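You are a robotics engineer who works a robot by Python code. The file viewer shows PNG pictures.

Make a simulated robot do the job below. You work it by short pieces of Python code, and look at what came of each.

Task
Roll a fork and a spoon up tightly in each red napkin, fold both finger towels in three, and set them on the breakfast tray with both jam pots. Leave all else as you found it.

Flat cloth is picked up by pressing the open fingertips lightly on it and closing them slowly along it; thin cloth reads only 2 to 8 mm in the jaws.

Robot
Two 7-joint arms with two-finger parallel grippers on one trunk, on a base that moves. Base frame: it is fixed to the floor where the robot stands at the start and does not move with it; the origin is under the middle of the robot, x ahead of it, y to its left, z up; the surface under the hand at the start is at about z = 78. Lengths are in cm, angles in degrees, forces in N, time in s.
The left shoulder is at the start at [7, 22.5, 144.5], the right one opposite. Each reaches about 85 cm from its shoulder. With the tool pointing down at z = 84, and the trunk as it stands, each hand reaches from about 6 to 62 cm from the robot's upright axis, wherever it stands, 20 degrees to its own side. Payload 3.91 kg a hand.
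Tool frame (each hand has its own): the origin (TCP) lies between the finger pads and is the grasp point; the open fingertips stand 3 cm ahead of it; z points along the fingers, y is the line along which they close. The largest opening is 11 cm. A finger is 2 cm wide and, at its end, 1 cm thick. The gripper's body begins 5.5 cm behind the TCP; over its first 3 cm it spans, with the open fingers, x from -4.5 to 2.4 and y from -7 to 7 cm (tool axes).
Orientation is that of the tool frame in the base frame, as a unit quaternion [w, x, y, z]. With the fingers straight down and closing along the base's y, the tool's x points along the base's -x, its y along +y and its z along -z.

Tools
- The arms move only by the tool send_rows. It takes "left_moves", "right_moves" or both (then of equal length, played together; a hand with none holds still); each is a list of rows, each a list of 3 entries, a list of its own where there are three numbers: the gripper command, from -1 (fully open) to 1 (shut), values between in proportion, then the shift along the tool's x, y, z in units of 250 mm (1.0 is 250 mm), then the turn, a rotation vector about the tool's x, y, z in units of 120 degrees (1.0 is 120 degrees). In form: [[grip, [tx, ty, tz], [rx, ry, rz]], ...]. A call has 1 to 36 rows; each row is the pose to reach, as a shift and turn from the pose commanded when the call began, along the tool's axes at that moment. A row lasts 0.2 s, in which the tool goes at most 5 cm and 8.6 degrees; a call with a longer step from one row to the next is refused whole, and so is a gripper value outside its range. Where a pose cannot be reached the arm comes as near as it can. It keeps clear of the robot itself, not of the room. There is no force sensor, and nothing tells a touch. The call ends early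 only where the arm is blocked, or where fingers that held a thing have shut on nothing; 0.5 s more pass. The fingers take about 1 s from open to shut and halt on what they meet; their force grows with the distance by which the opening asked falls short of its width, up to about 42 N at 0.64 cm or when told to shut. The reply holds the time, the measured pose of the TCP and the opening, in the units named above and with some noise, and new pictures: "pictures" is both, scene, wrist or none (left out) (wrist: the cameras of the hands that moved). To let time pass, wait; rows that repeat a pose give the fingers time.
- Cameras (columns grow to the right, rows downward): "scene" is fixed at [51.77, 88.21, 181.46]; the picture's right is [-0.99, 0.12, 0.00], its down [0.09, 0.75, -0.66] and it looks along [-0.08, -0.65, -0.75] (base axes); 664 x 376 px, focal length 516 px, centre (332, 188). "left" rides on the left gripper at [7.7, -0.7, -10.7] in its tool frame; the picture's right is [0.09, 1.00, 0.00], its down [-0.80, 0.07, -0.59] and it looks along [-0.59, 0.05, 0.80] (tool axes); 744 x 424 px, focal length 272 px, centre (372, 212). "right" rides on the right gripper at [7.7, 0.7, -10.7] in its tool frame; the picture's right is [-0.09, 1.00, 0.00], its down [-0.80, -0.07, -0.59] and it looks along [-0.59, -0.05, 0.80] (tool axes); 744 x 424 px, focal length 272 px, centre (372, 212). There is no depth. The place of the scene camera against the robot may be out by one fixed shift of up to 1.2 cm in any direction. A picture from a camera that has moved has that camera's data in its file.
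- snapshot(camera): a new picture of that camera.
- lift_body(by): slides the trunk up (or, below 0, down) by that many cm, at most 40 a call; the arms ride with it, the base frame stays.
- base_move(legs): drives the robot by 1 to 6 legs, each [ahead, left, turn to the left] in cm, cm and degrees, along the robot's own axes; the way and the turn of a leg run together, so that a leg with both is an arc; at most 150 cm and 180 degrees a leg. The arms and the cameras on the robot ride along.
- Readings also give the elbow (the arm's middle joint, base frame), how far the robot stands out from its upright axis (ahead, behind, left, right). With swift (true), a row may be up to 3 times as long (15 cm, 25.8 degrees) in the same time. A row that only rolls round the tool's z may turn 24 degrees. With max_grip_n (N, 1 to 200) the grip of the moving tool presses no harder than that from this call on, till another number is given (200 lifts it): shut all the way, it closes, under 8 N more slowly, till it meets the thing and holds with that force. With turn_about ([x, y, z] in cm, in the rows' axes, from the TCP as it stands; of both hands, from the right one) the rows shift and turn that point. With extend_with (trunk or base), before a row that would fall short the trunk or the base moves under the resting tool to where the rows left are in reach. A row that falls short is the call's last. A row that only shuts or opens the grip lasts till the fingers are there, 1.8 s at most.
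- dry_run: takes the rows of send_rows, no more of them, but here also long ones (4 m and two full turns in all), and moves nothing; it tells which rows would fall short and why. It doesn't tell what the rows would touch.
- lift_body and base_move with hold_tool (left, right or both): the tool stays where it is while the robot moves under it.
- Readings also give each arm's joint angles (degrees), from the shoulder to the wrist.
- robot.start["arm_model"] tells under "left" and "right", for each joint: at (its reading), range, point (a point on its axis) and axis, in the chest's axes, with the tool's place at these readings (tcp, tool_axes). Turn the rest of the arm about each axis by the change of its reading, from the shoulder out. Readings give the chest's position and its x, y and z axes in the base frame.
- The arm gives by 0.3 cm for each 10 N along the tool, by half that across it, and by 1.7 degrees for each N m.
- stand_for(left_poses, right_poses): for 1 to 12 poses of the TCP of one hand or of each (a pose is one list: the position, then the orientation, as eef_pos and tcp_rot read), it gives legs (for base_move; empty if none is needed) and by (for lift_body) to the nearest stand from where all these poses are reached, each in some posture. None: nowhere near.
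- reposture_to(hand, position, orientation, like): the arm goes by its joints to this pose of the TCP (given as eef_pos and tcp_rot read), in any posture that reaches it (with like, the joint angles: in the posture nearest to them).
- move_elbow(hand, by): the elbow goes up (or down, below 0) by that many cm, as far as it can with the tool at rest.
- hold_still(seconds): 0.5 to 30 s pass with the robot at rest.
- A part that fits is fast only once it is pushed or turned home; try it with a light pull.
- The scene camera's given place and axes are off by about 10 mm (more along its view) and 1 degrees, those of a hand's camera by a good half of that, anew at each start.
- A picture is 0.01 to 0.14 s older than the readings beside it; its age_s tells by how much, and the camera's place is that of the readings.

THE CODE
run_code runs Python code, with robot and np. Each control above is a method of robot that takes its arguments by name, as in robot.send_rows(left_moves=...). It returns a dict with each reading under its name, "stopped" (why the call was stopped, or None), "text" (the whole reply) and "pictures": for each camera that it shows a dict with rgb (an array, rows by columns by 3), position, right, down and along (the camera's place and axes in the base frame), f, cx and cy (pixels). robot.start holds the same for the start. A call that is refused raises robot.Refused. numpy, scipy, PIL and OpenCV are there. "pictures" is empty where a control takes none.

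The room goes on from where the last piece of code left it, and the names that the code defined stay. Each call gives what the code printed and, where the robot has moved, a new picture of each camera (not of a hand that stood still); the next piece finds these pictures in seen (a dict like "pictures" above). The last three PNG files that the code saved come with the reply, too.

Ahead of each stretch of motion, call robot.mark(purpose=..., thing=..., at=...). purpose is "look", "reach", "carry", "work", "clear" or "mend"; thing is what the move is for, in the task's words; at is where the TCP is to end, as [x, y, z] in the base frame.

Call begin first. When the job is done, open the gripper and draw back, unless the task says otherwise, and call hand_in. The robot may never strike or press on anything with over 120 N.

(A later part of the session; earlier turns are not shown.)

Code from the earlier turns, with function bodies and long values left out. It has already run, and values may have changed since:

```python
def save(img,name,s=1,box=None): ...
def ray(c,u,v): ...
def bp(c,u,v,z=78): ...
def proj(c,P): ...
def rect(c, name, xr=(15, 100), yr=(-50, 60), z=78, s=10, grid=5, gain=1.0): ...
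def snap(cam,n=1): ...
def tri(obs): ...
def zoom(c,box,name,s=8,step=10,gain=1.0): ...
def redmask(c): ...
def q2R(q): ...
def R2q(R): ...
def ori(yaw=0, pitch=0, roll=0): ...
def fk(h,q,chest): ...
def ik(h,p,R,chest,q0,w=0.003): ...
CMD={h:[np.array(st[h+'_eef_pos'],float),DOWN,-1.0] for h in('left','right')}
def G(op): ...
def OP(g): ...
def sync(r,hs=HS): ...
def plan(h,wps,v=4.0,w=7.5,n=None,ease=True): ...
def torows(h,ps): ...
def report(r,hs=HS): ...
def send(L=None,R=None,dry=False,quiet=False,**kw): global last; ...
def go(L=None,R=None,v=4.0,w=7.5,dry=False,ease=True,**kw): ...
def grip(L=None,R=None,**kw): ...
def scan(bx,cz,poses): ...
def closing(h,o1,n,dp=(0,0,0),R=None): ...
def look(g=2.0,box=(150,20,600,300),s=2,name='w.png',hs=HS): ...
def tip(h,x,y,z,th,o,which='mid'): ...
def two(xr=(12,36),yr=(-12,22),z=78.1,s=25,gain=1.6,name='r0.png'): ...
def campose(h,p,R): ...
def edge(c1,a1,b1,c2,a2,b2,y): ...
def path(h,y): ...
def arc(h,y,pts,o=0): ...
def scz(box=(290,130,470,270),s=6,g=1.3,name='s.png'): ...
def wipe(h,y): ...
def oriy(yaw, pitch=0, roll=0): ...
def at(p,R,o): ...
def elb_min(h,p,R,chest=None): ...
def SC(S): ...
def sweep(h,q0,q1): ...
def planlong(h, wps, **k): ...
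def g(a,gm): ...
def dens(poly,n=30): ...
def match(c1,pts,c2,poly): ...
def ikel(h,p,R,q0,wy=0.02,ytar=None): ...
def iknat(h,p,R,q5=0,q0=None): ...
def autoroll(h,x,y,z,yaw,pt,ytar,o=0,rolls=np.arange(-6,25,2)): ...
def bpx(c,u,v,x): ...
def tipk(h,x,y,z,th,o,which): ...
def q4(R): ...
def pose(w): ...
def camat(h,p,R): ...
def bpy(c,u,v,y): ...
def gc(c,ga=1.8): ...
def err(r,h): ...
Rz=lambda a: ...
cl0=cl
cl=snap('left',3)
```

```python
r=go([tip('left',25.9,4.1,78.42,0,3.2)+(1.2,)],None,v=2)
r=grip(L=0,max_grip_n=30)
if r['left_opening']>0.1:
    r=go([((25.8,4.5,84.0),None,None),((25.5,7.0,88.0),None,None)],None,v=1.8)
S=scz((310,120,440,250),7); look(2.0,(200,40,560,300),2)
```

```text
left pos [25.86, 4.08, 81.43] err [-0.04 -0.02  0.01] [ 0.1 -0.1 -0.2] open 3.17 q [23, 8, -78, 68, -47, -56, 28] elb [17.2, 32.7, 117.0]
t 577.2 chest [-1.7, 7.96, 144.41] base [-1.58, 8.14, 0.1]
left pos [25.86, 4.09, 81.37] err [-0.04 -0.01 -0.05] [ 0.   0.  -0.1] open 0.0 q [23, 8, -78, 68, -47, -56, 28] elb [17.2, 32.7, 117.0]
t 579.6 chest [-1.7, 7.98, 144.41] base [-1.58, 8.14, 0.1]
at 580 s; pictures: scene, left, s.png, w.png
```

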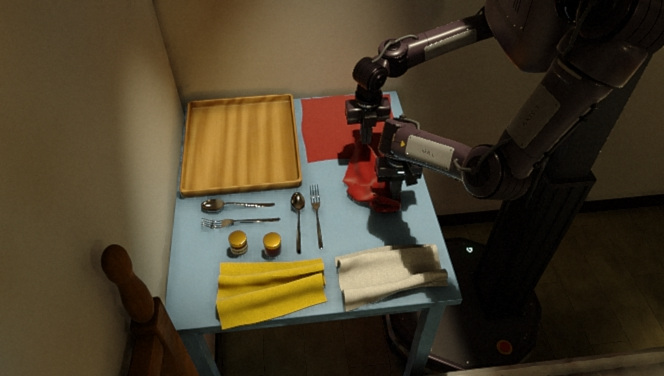

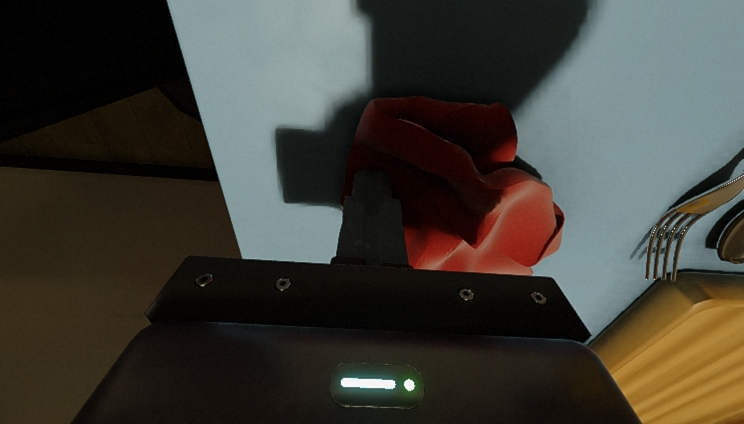

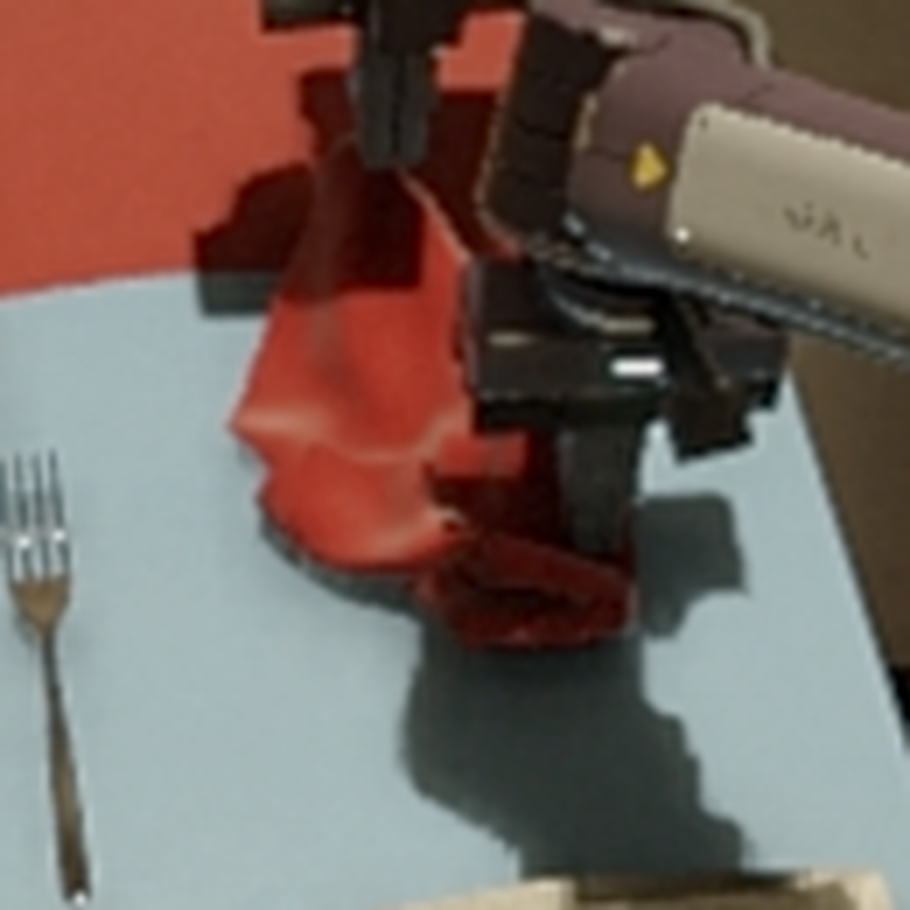

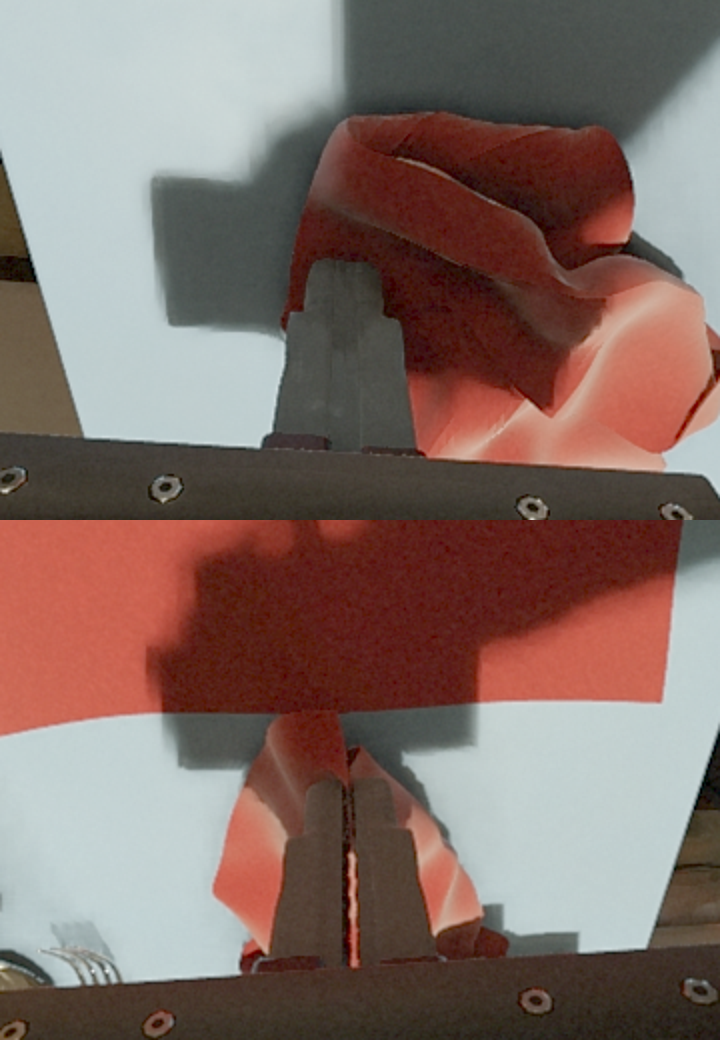

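```python
r=go([tip('left',25.9,4.3,79.2,0,1.5),tip('left',26.0,4.4,79.2,0,3.8),tip('left',26.0,4.4,78.08,0,3.8)+(1.0,)],None,v=2)
r=grip(L=0,max_grip_n=30)
if r['left_opening']>0.1:
    r=go([((25.8,4.8,84.0),None,None),((25.5,6.0,87.5),None,None)],None,v=1.8)
S=scz((310,120,440,250),7); look(2.0,(200,40,560,300),2)
```

```text
left pos [25.95, 4.36, 81.27] err [-0.05 -0.04  0.19] [ 0.  -0.2 -0.1] open 3.8 q [23, 8, -78, 68, -47, -56, 28] elb [17.2, 32.9, 117.1]
t 580.8 chest [-1.8, 8.01, 144.42] base [-1.58, 8.14, 0.1]
left pos [26.06, 4.28, 81.27] err [ 0.06 -0.12  0.19] [ 0.  -0.2  0.2] open 1.1 q [23, 8, -77, 68, -47, -56, 28] elb [17.2, 32.8, 117.1]
t 582.5 chest [-1.74, 7.97, 144.4] base [-1.58, 8.14, 0.1]
time: 583.6
left_eef_pos: [25.45, 5.83, 87.11]
left_tcp_rot: [0.0, 0.707, 0.707, 0.0]
left_opening: 0.0
left_joint angles: [19.4, 12.4, -67.7, 81.9, -63.2, -64.7, 37.1]
left_elbow: [15.5, 35.2, 116.7]
right_eef_pos: [31.43, -10.54, 87.96]
right_tcp_rot: [-0.001, 0.708, -0.706, -0.002]
right_opening: 0.16
right_joint angles: [-18.6, 6.6, -6.0, 98.9, -23.9, -78.7, -58.8]
right_elbow: [-2.6, -17.7, 115.5]
left joints allow a turn about the tool's z of: [270.0, -270.0]
trunk travel left (down, up): [-93.9, 0.1]
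robot x, y, heading: [-1.58, 8.14, 0.1]
stands out: [39.0, 26.0, 34.0, 31.0]
chest position: [-1.72, 7.99, 144.39]
chest axes: [[1.0, 0.0024, -0.0021], [-0.0024, 1.0, 0.0004], [0.0021, -0.0004, 1.0]]
stopped in row 5 (left hand): the held thing left the tool; the commanded pose is now the measured one
STOPPED stopped in row 5 (left hand): the held thing left the tool; the commanded pose is now the measured one
left pos [25.45, 5.83, 87.11] err [-0.05 -0.17 -0.39] [ 0.  0. -0.] open 0.0 q [19, 12, -68, 82, -63, -65, 37] elb [15.5, 35.2, 116.7]
t 583.6 chest [-1.72, 7.99, 144.39] base [-1.58, 8.14, 0.1]
at 584 s; pictures: scene, left, s.png, w.png
```

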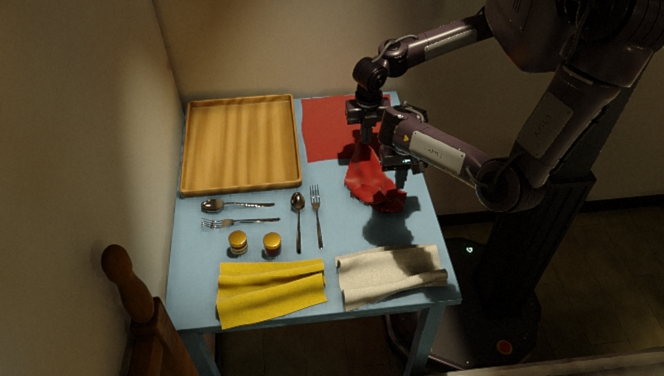

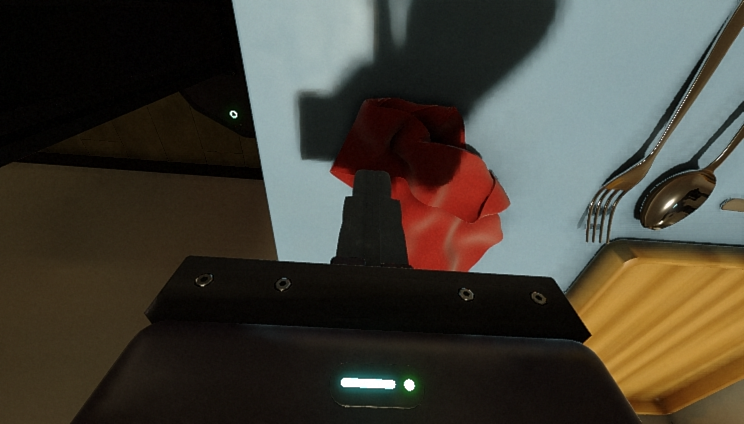

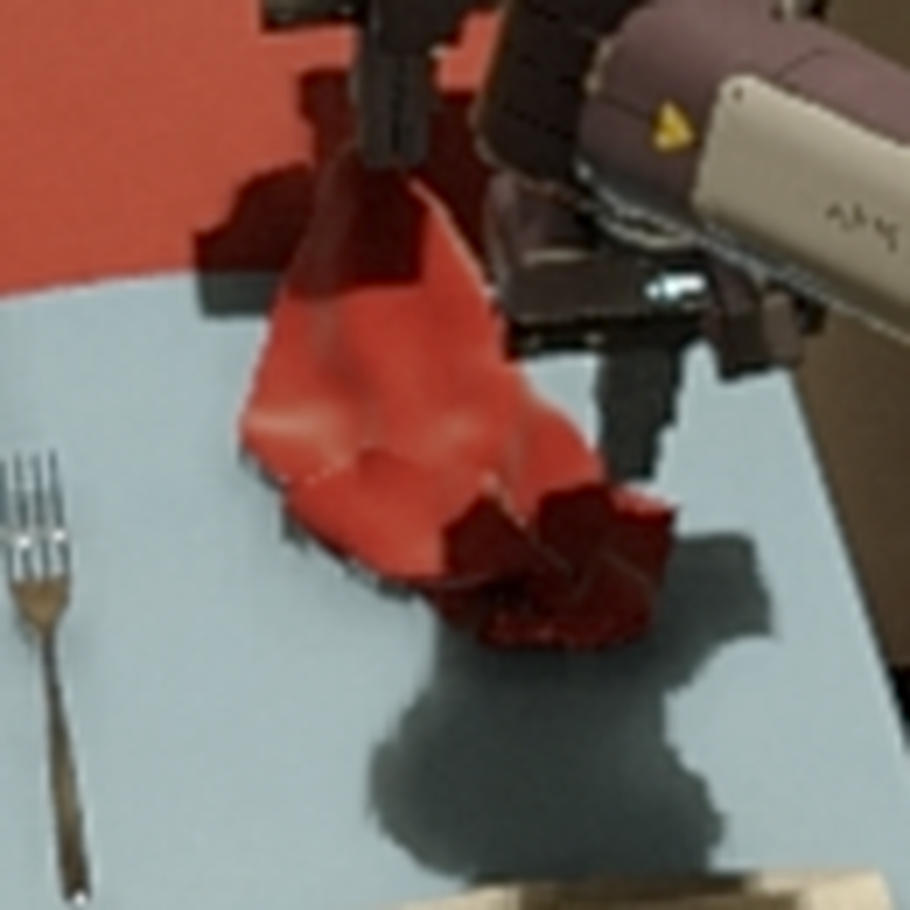

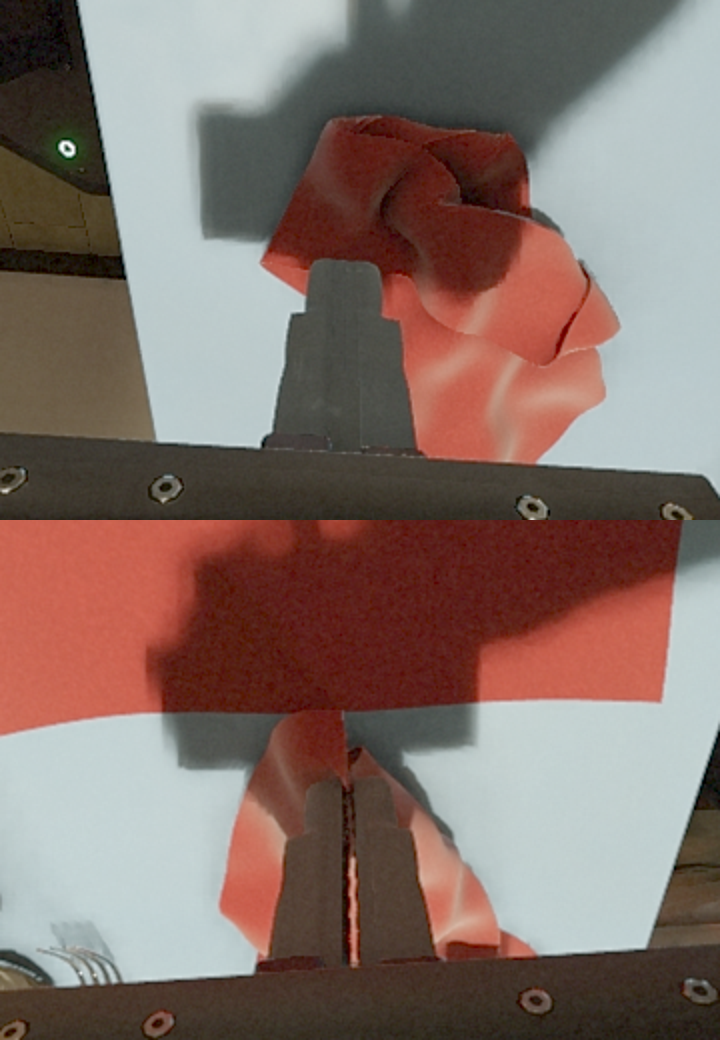

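```python
sync(r,['left']); CMD['left'][1]=ori(-90)
cl=snap('left',5); zoom(gc(cl,2.4),(320,85,520,275),'a.png',6); S=scz((335,150,420,225),12,1.6)
```

```text
at 584 s; pictures: a.png, s.png
```

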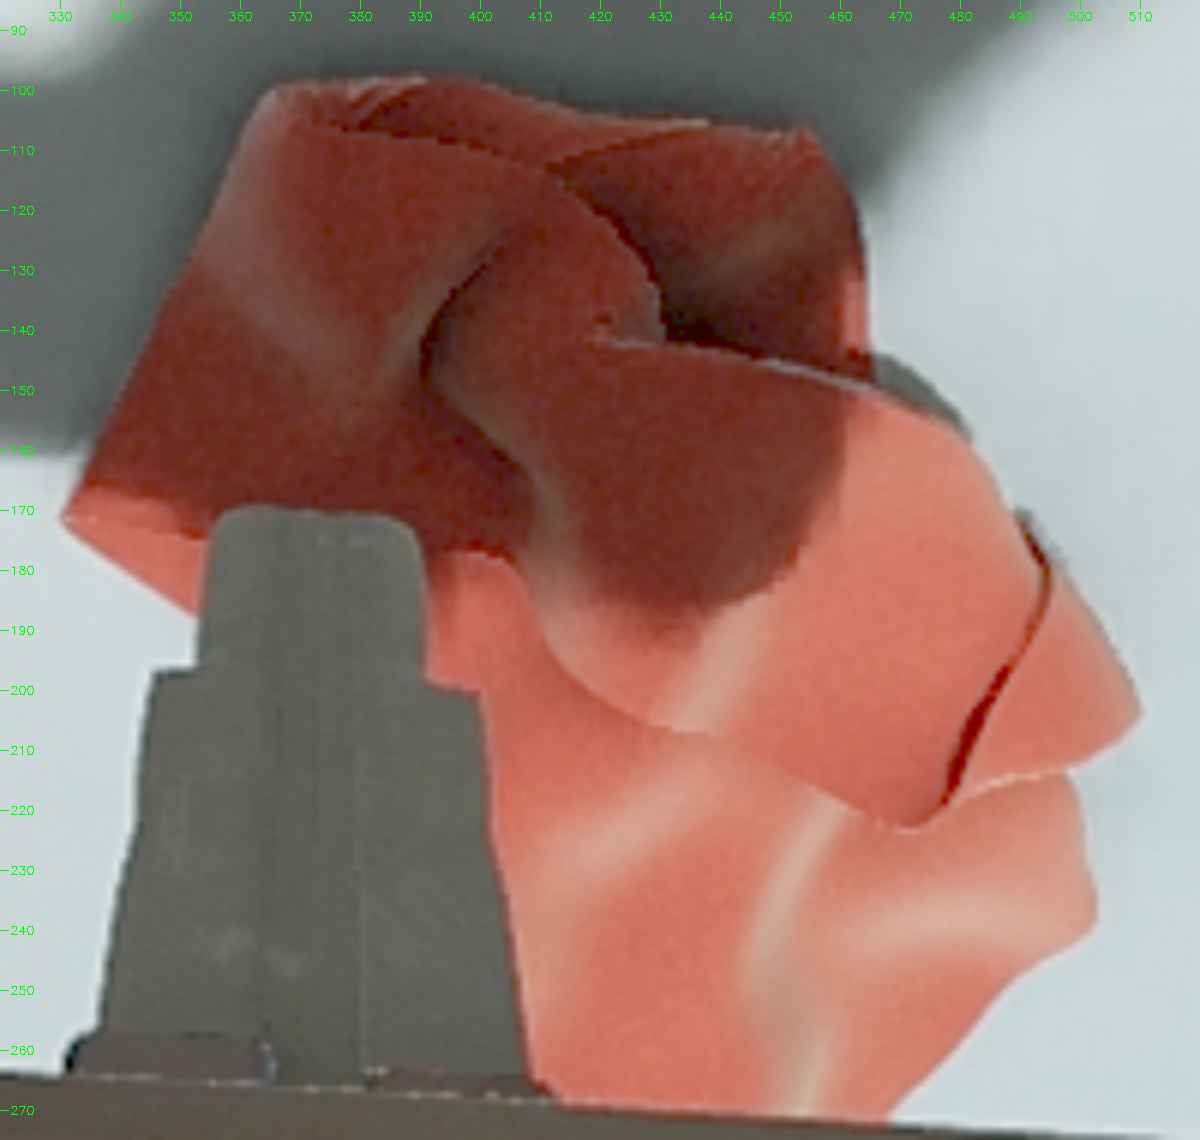

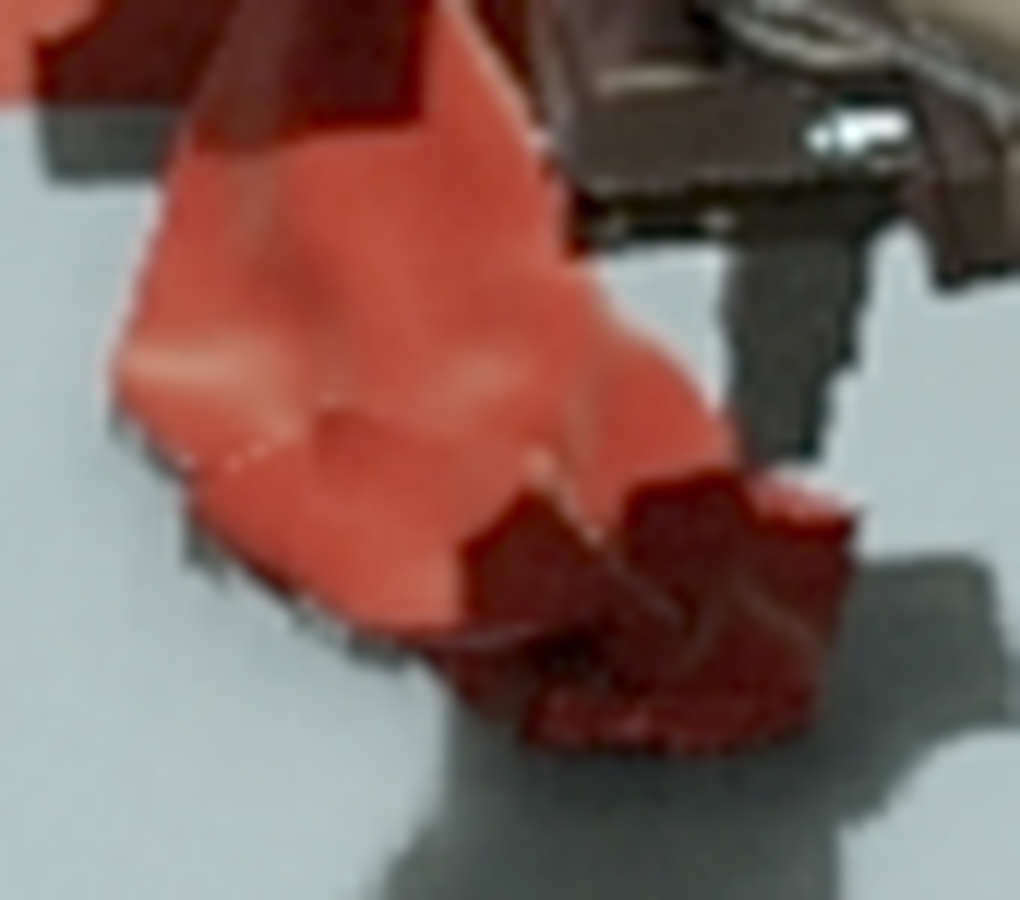

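```python
robot.mark(purpose='mend',thing='red napkin',at=[36,1,110])
def oriw(yaw,pitch=0,roll=0): return ori(yaw,pitch,roll)
L=[((27,14,91),None,3.0),((29,22,96),ori(-90,0,-20),4.5),((30,24,99),ori(-90,-5,-35),4.5)]
R=[((32.5,-7,93.0),ori(110,-3),None),((34,-2,102),ori(160,-12),None),((35.0,0.0,110.5),ori(225,-25),None)]
d=go(L,R,dry=True); print([elb_min('right',w[0],w[1]) for w in R])
```

```text
dry 20 every row is in reach
[np.float64(-35.19238975386161), np.float64(-34.399813427153134), np.float64(-34.18013961730385)]
at 584 s; pictures: scene
```

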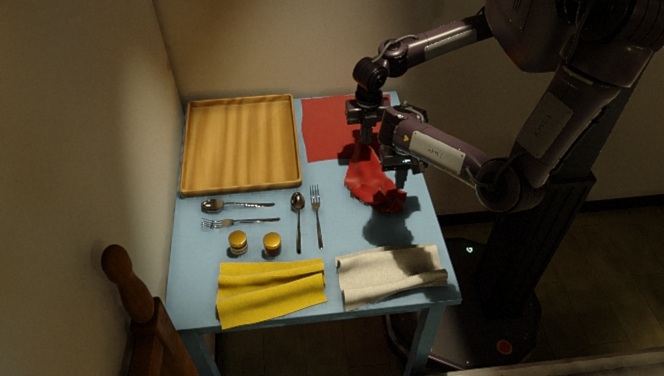

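```python
r=go(L,R,v=4,w=8)
robot.hold_still(seconds=1.5)
S=snap('scene',2); zoom(gc(S,1.8),(310,60,410,200),'c.png',8)
cl=snap('left',2); cr=snap('right',2)
zoom(gc(cl,2.2),(220,100,520,290),'a.png',4); zoom(gc(cr,2.2),(200,0,560,260),'b.png',3)
```

```text
left pos [30.02, 24.02, 99.06] err [0.02 0.02 0.06] [ 0.1  0.1 -0.1] open 4.59 q [-3, 60, -32, 115, -51, -11, 18] elb [5.7, 56.0, 128.4]
right pos [34.89, -0.2, 110.45] err [-0.11 -0.2  -0.05] [0.3 0.2 0.3] open 0.16 q [-12, 1, -16, 129, -68, -99, -144] elb [0.8, -14.4, 114.7]
t 588.6 chest [-1.72, 8.2, 144.44] base [-1.58, 8.14, 0.1]
at 590 s; pictures: scene, right, left, c.png, a.png, b.png
```

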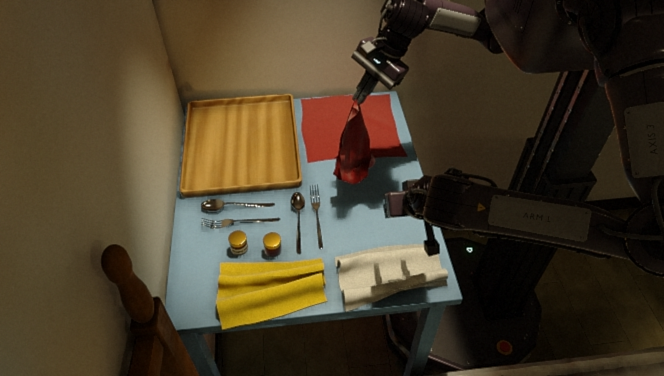

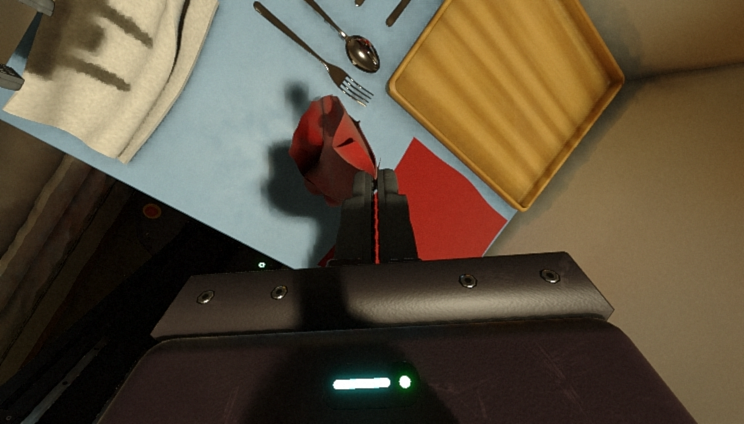

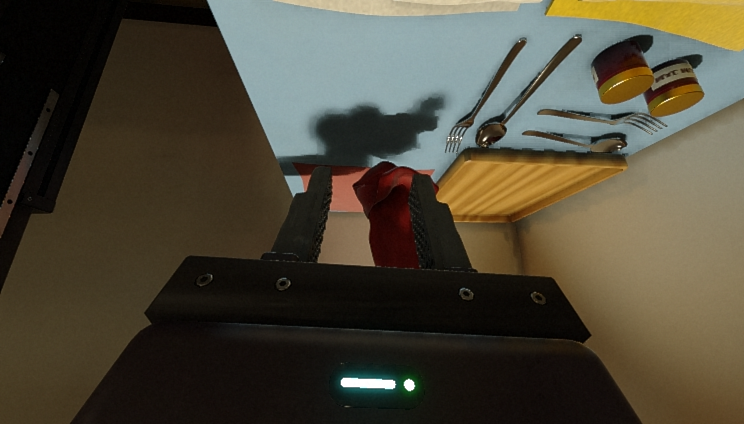

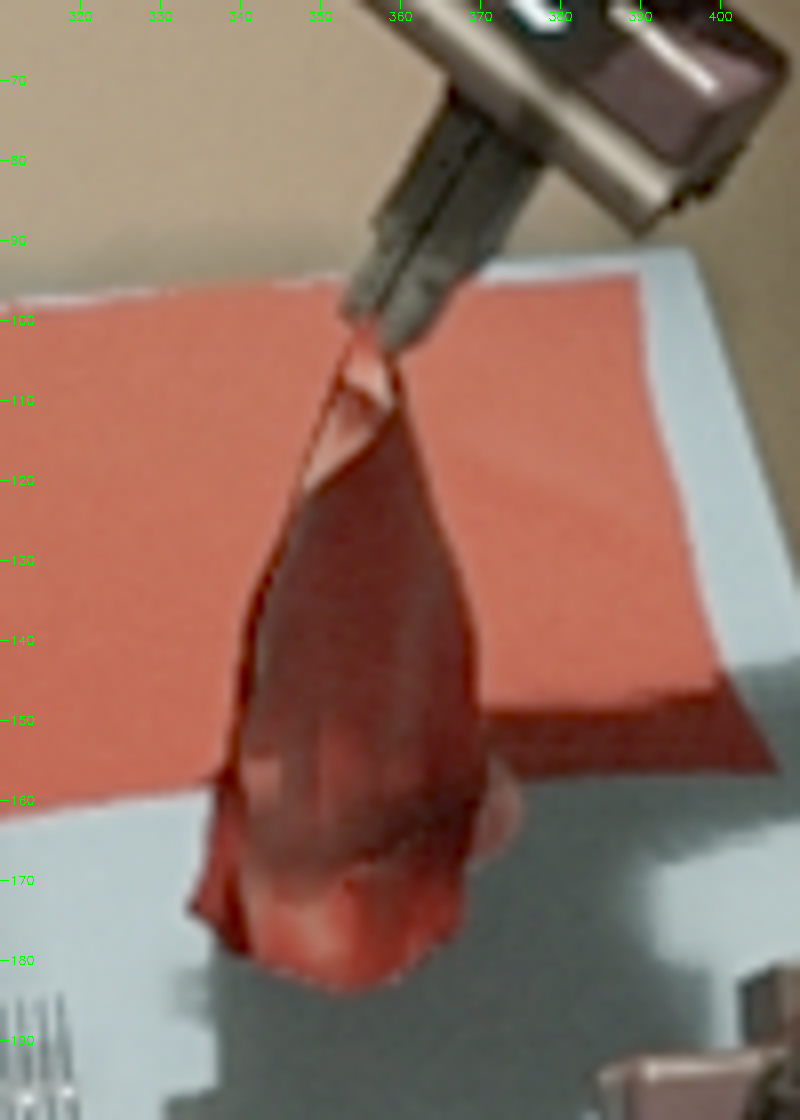

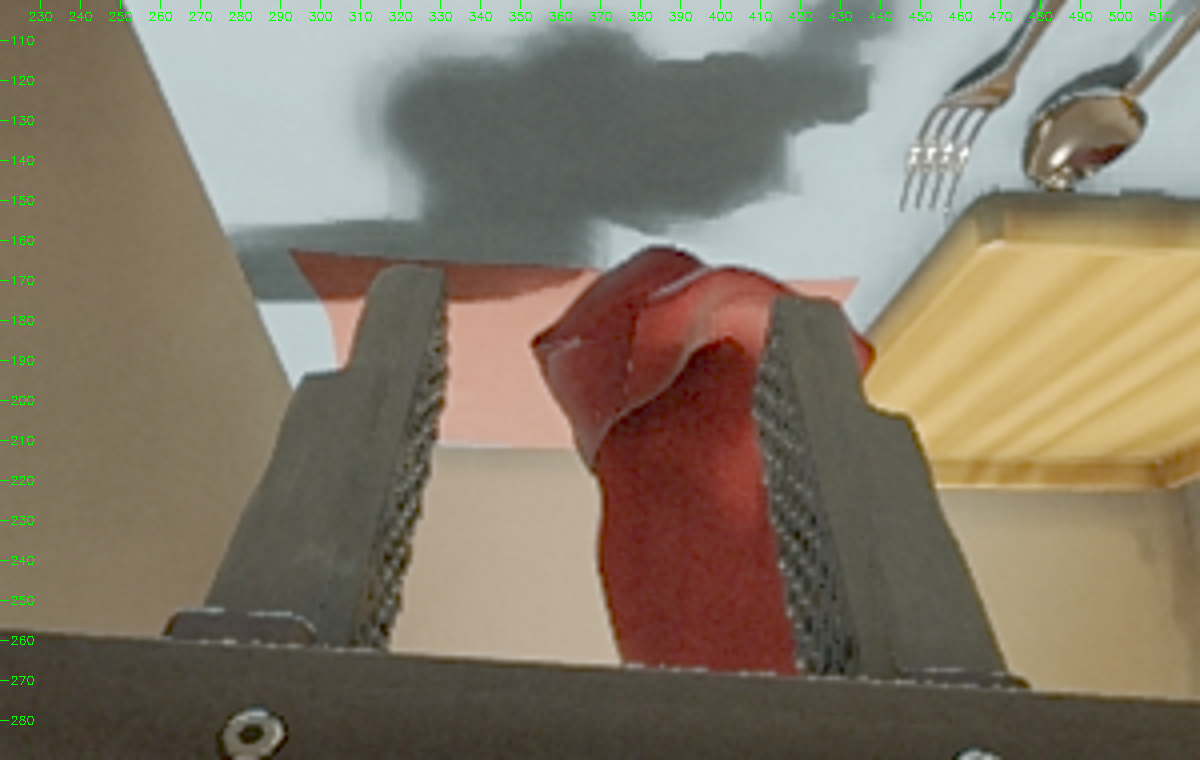

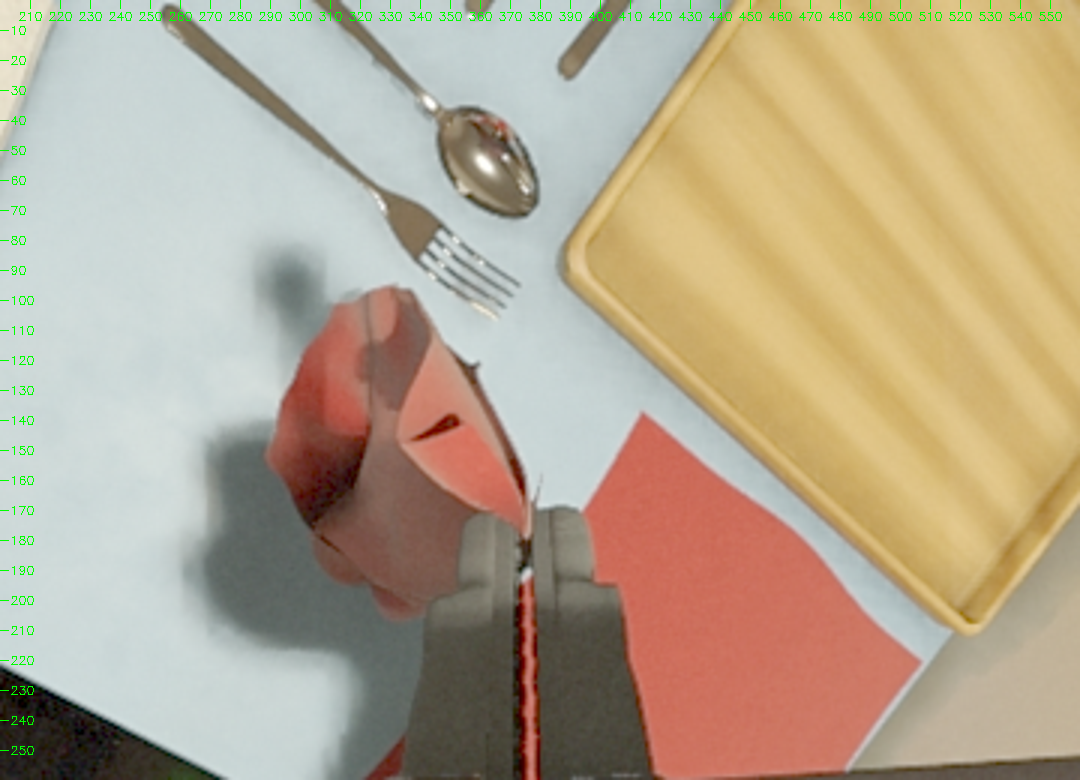

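```python
R=[((33.0,4.0,104.0),ori(235,-18),None),((31.0,-2.5,95.0),ori(245,-8),None),((29.0,-10.5,87.0),ori(245,0),None)]
L=[((30,24,96),ori(-90,-3,-20),5.0),((31,18,92),ori(-90,0,-5),6.0),((32,10,89),ori(-90,0,0),7.0)]
d=go(L,R,dry=True); print([elb_min('right',w[0],w[1]) for w in R])
if 'every' in d['text']:
    r=go(L,R,v=3.5)
    cl=snap('left',4); zoom(gc(cl,2.3),(250,70,510,280),'a.png',5); S=scz((330,140,420,230),10,1.6)
```

```text
dry 9 every row is in reach
[np.float64(-30.025212827437848), np.float64(-33.47178213832035), np.float64(-35.475525902140845)]
left pos [32.08, 10.0, 89.1] err [0.08 0.   0.1 ] [ 0. -0. -0.] open 6.89 q [23, 15, -59, 80, -72, -61, 35] elb [17.3, 36.7, 117.7]
right pos [28.98, -10.59, 86.95] err [-0.02 -0.09 -0.05] [ 0.3 -0.1 -0. ] open 0.16 q [-5, 32, -29, 96, -59, -61, -154] elb [4.6, -29.5, 118.4]
t 593.3 chest [-1.63, 7.96, 144.41] base [-1.58, 8.14, 0.1]
at 593 s; pictures: scene, right, left, a.png, s.png
```

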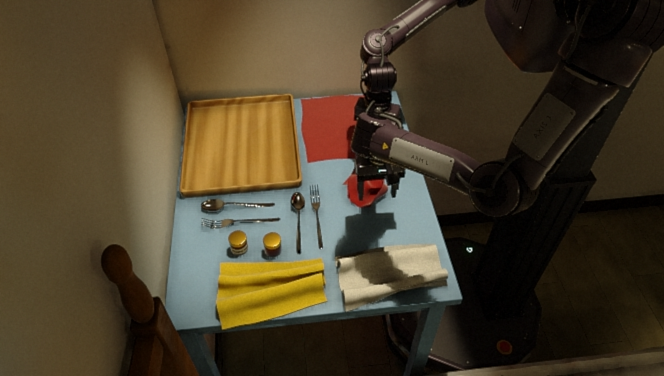

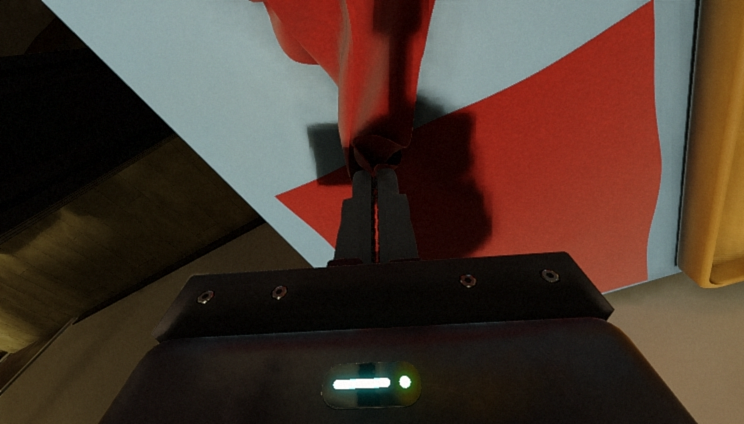

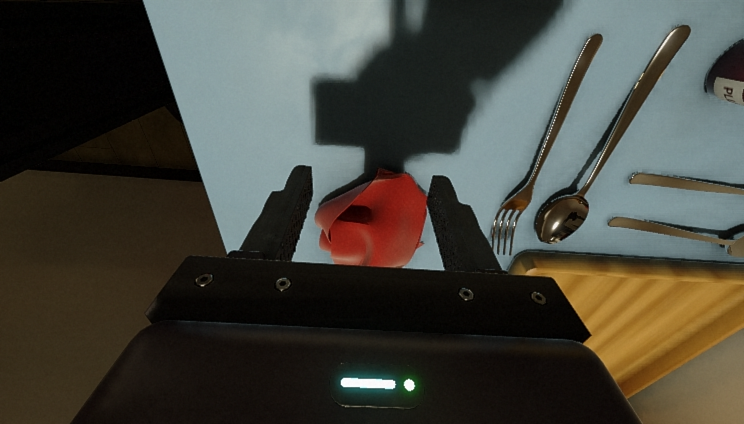

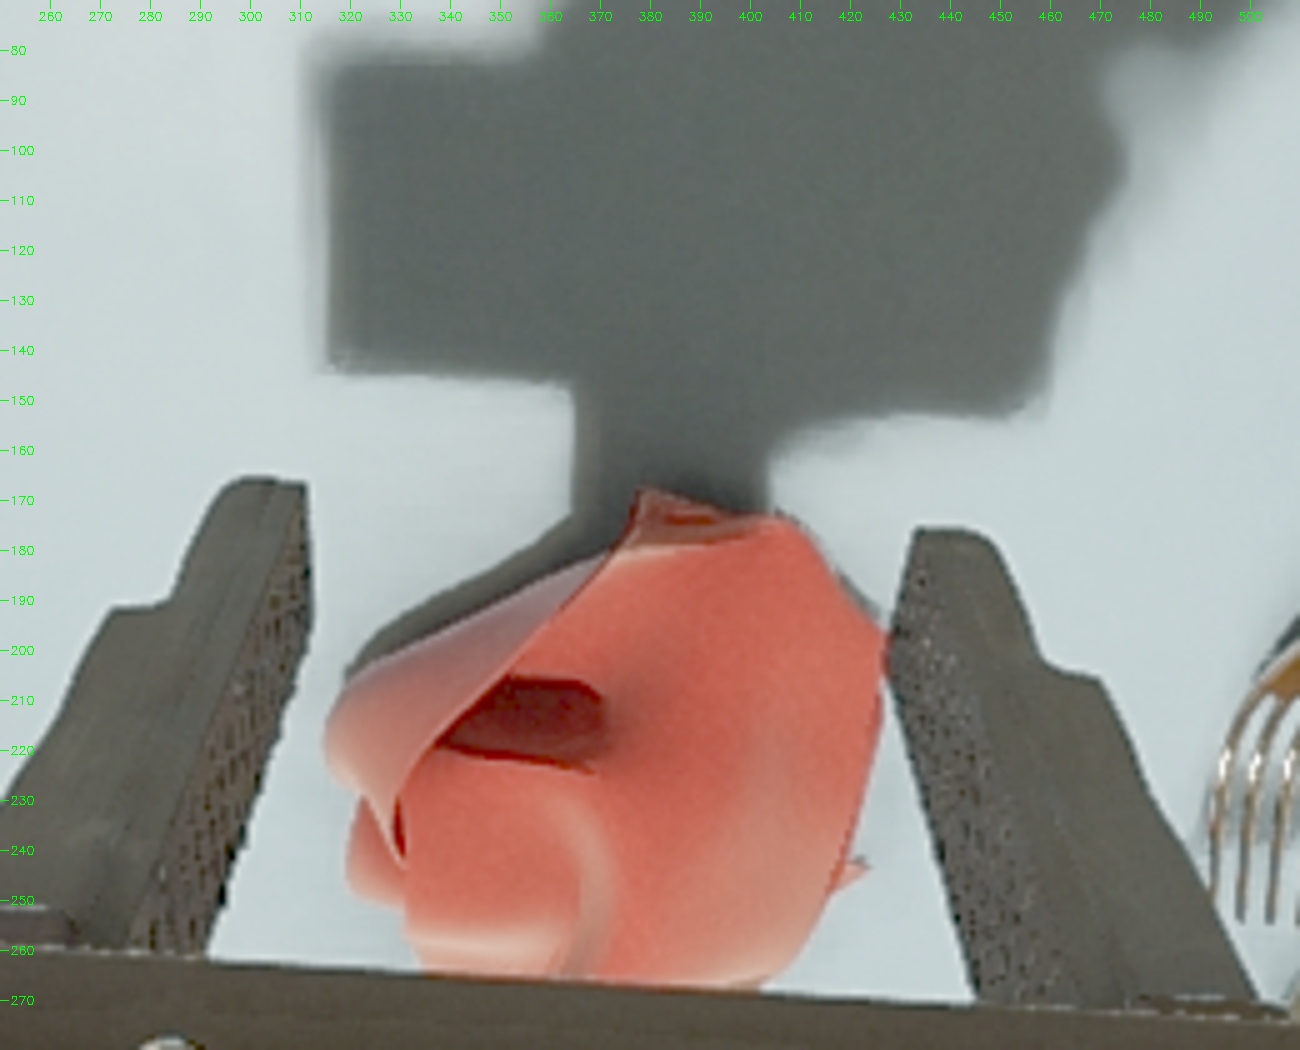

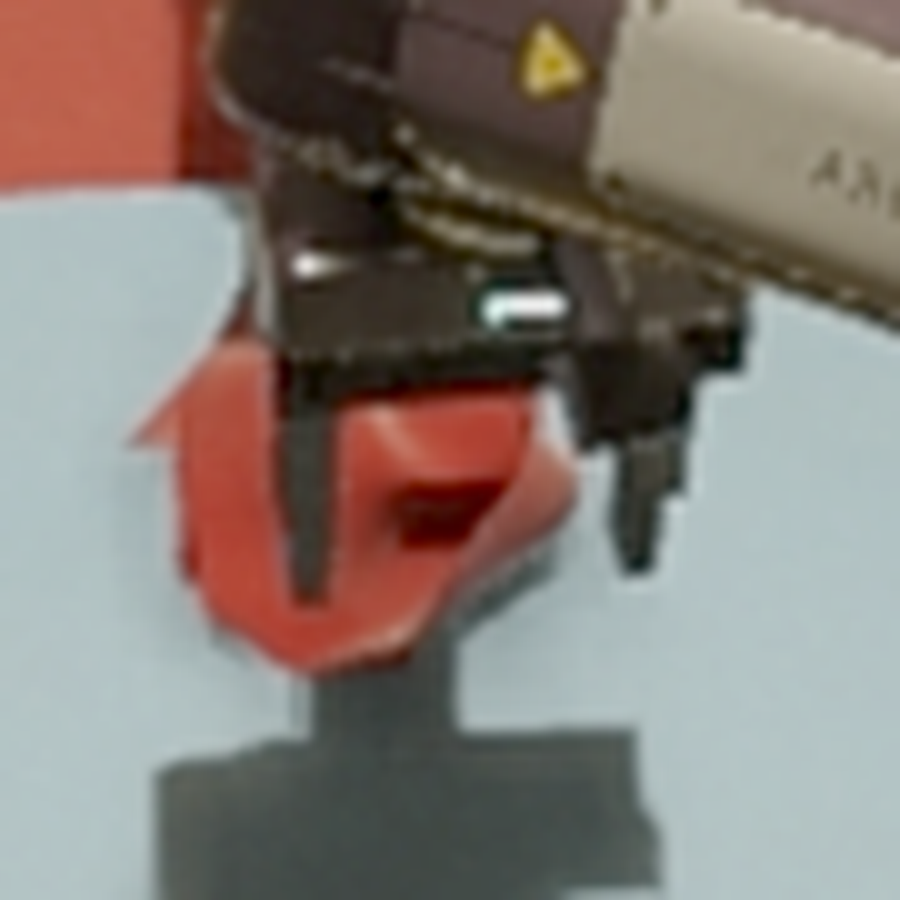

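```python
cl0=cl
R=[((29.0,-10.5,86.5),ori(170,0),None)]
L=[((29.5,5.5,88.0),ori(-115),4.0)]
d=go(L,R,dry=True)
if 'every' in d['text']:
    r=go(L,R,v=3,w=8)
    cl=snap('left',4); zoom(gc(cl,2.3),(290,90,510,280),'a.png',5); S=scz((330,140,420,230),10,1.6)
```

```text
dry 12 every row is in reach
left pos [29.59, 5.43, 88.04] err [ 0.09 -0.07  0.04] [0.1 0.2 0.1] open 4.0 q [28, 10, -70, 76, -69, -59, 17] elb [19.3, 33.9, 118.2]
right pos [28.95, -10.59, 86.45] err [-0.05 -0.09 -0.05] [ 0.3 -0.1 -0.1] open 0.16 q [-18, 17, -12, 98, -42, -72, -113] elb [-1.9, -22.7, 116.3]
t 596.0 chest [-1.68, 7.94, 144.36] base [-1.58, 8.14, 0.1]
at 596 s; pictures: scene, right, left, a.png, s.png
```

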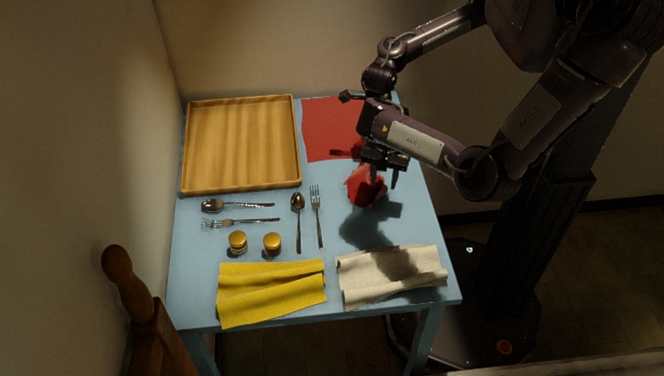

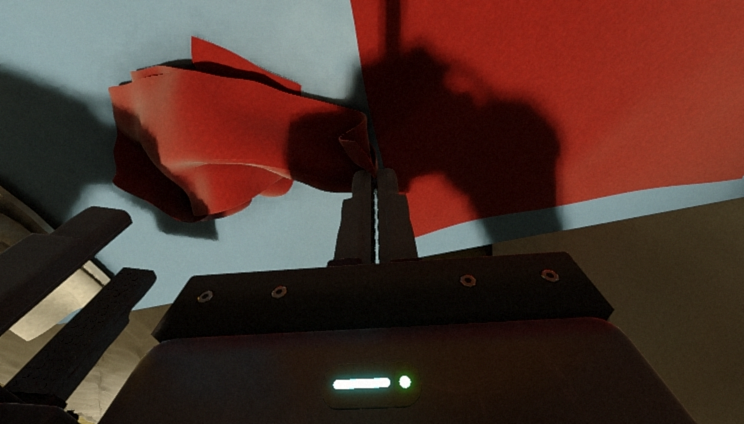

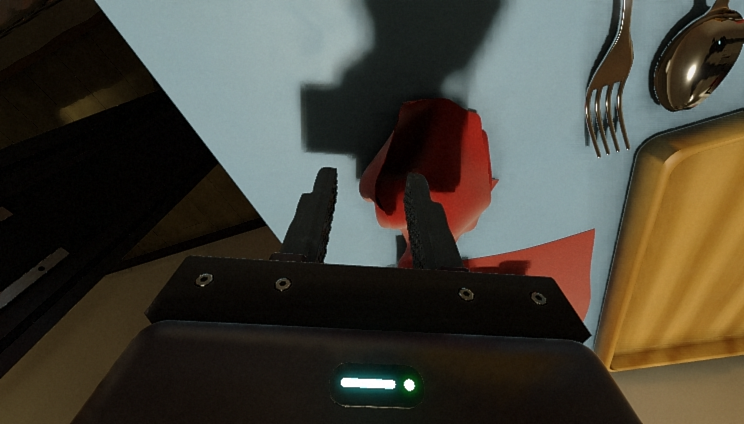

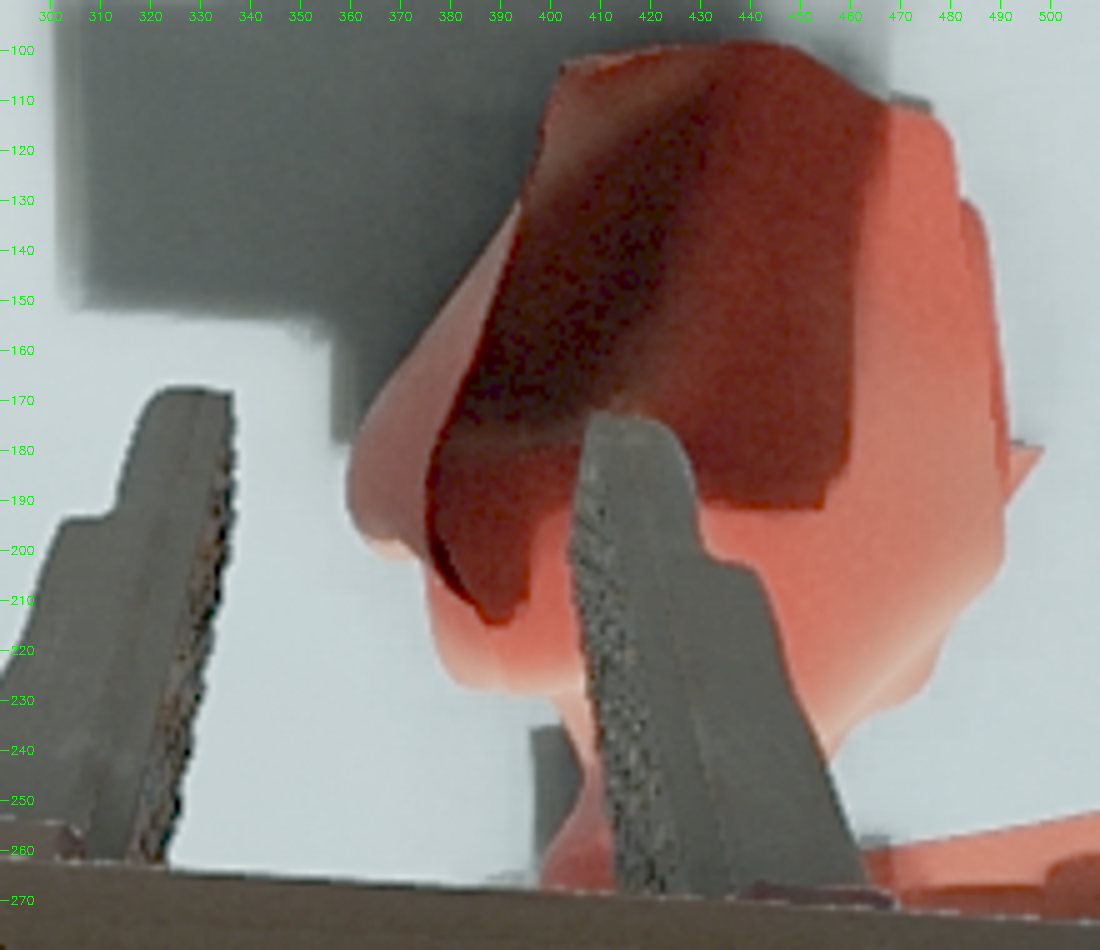

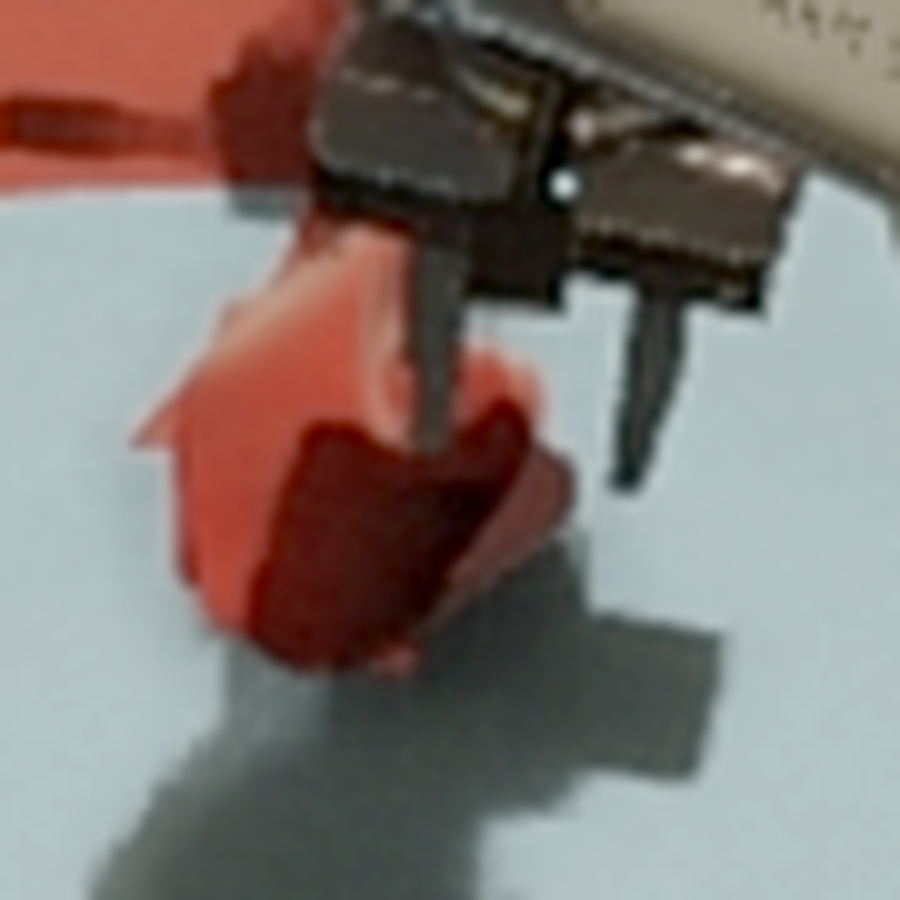

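```python
cr=snap('right',4); zoom(gc(cr,2.3),(95,20,395,240),'b.png',5)
for nm,o in {'corner':[(cr,192,37),(cl,498,179.5)],'edge end':[(cr,302,87),(cl,474,228)],'wall tip':[(cl0,330,243),(cl,387,214)],'wall base':[(cl0,379,168),(cl,403,103)],'wall bulge':[(cl0,316,218),(cl,360,190)]}.items():
    p_,e=tri(o); print(nm,np.round(p_,2),e)
```

```text
corner [38.22 -1.81 78.15] [array([-2.2, -2.7]), array([-1.9,  0.6])]
edge end [34.77 -6.85 78.21] [array([ -9.4, -14.8]), array([-9.2,  4.6])]
wall tip [ 2.887e+01 -2.000e-02  8.094e+01] [array([-0.9,  0.4]), array([ 0.8, -0.8])]
wall base [32.62  7.58 79.83] [array([-2.4,  0.5]), array([ 2.6, -1.9])]
wall bulge [27.67  2.89 81.  ] [array([-1. ,  0.4]), array([ 0.9, -0.9])]
at 596 s; pictures: b.png
```

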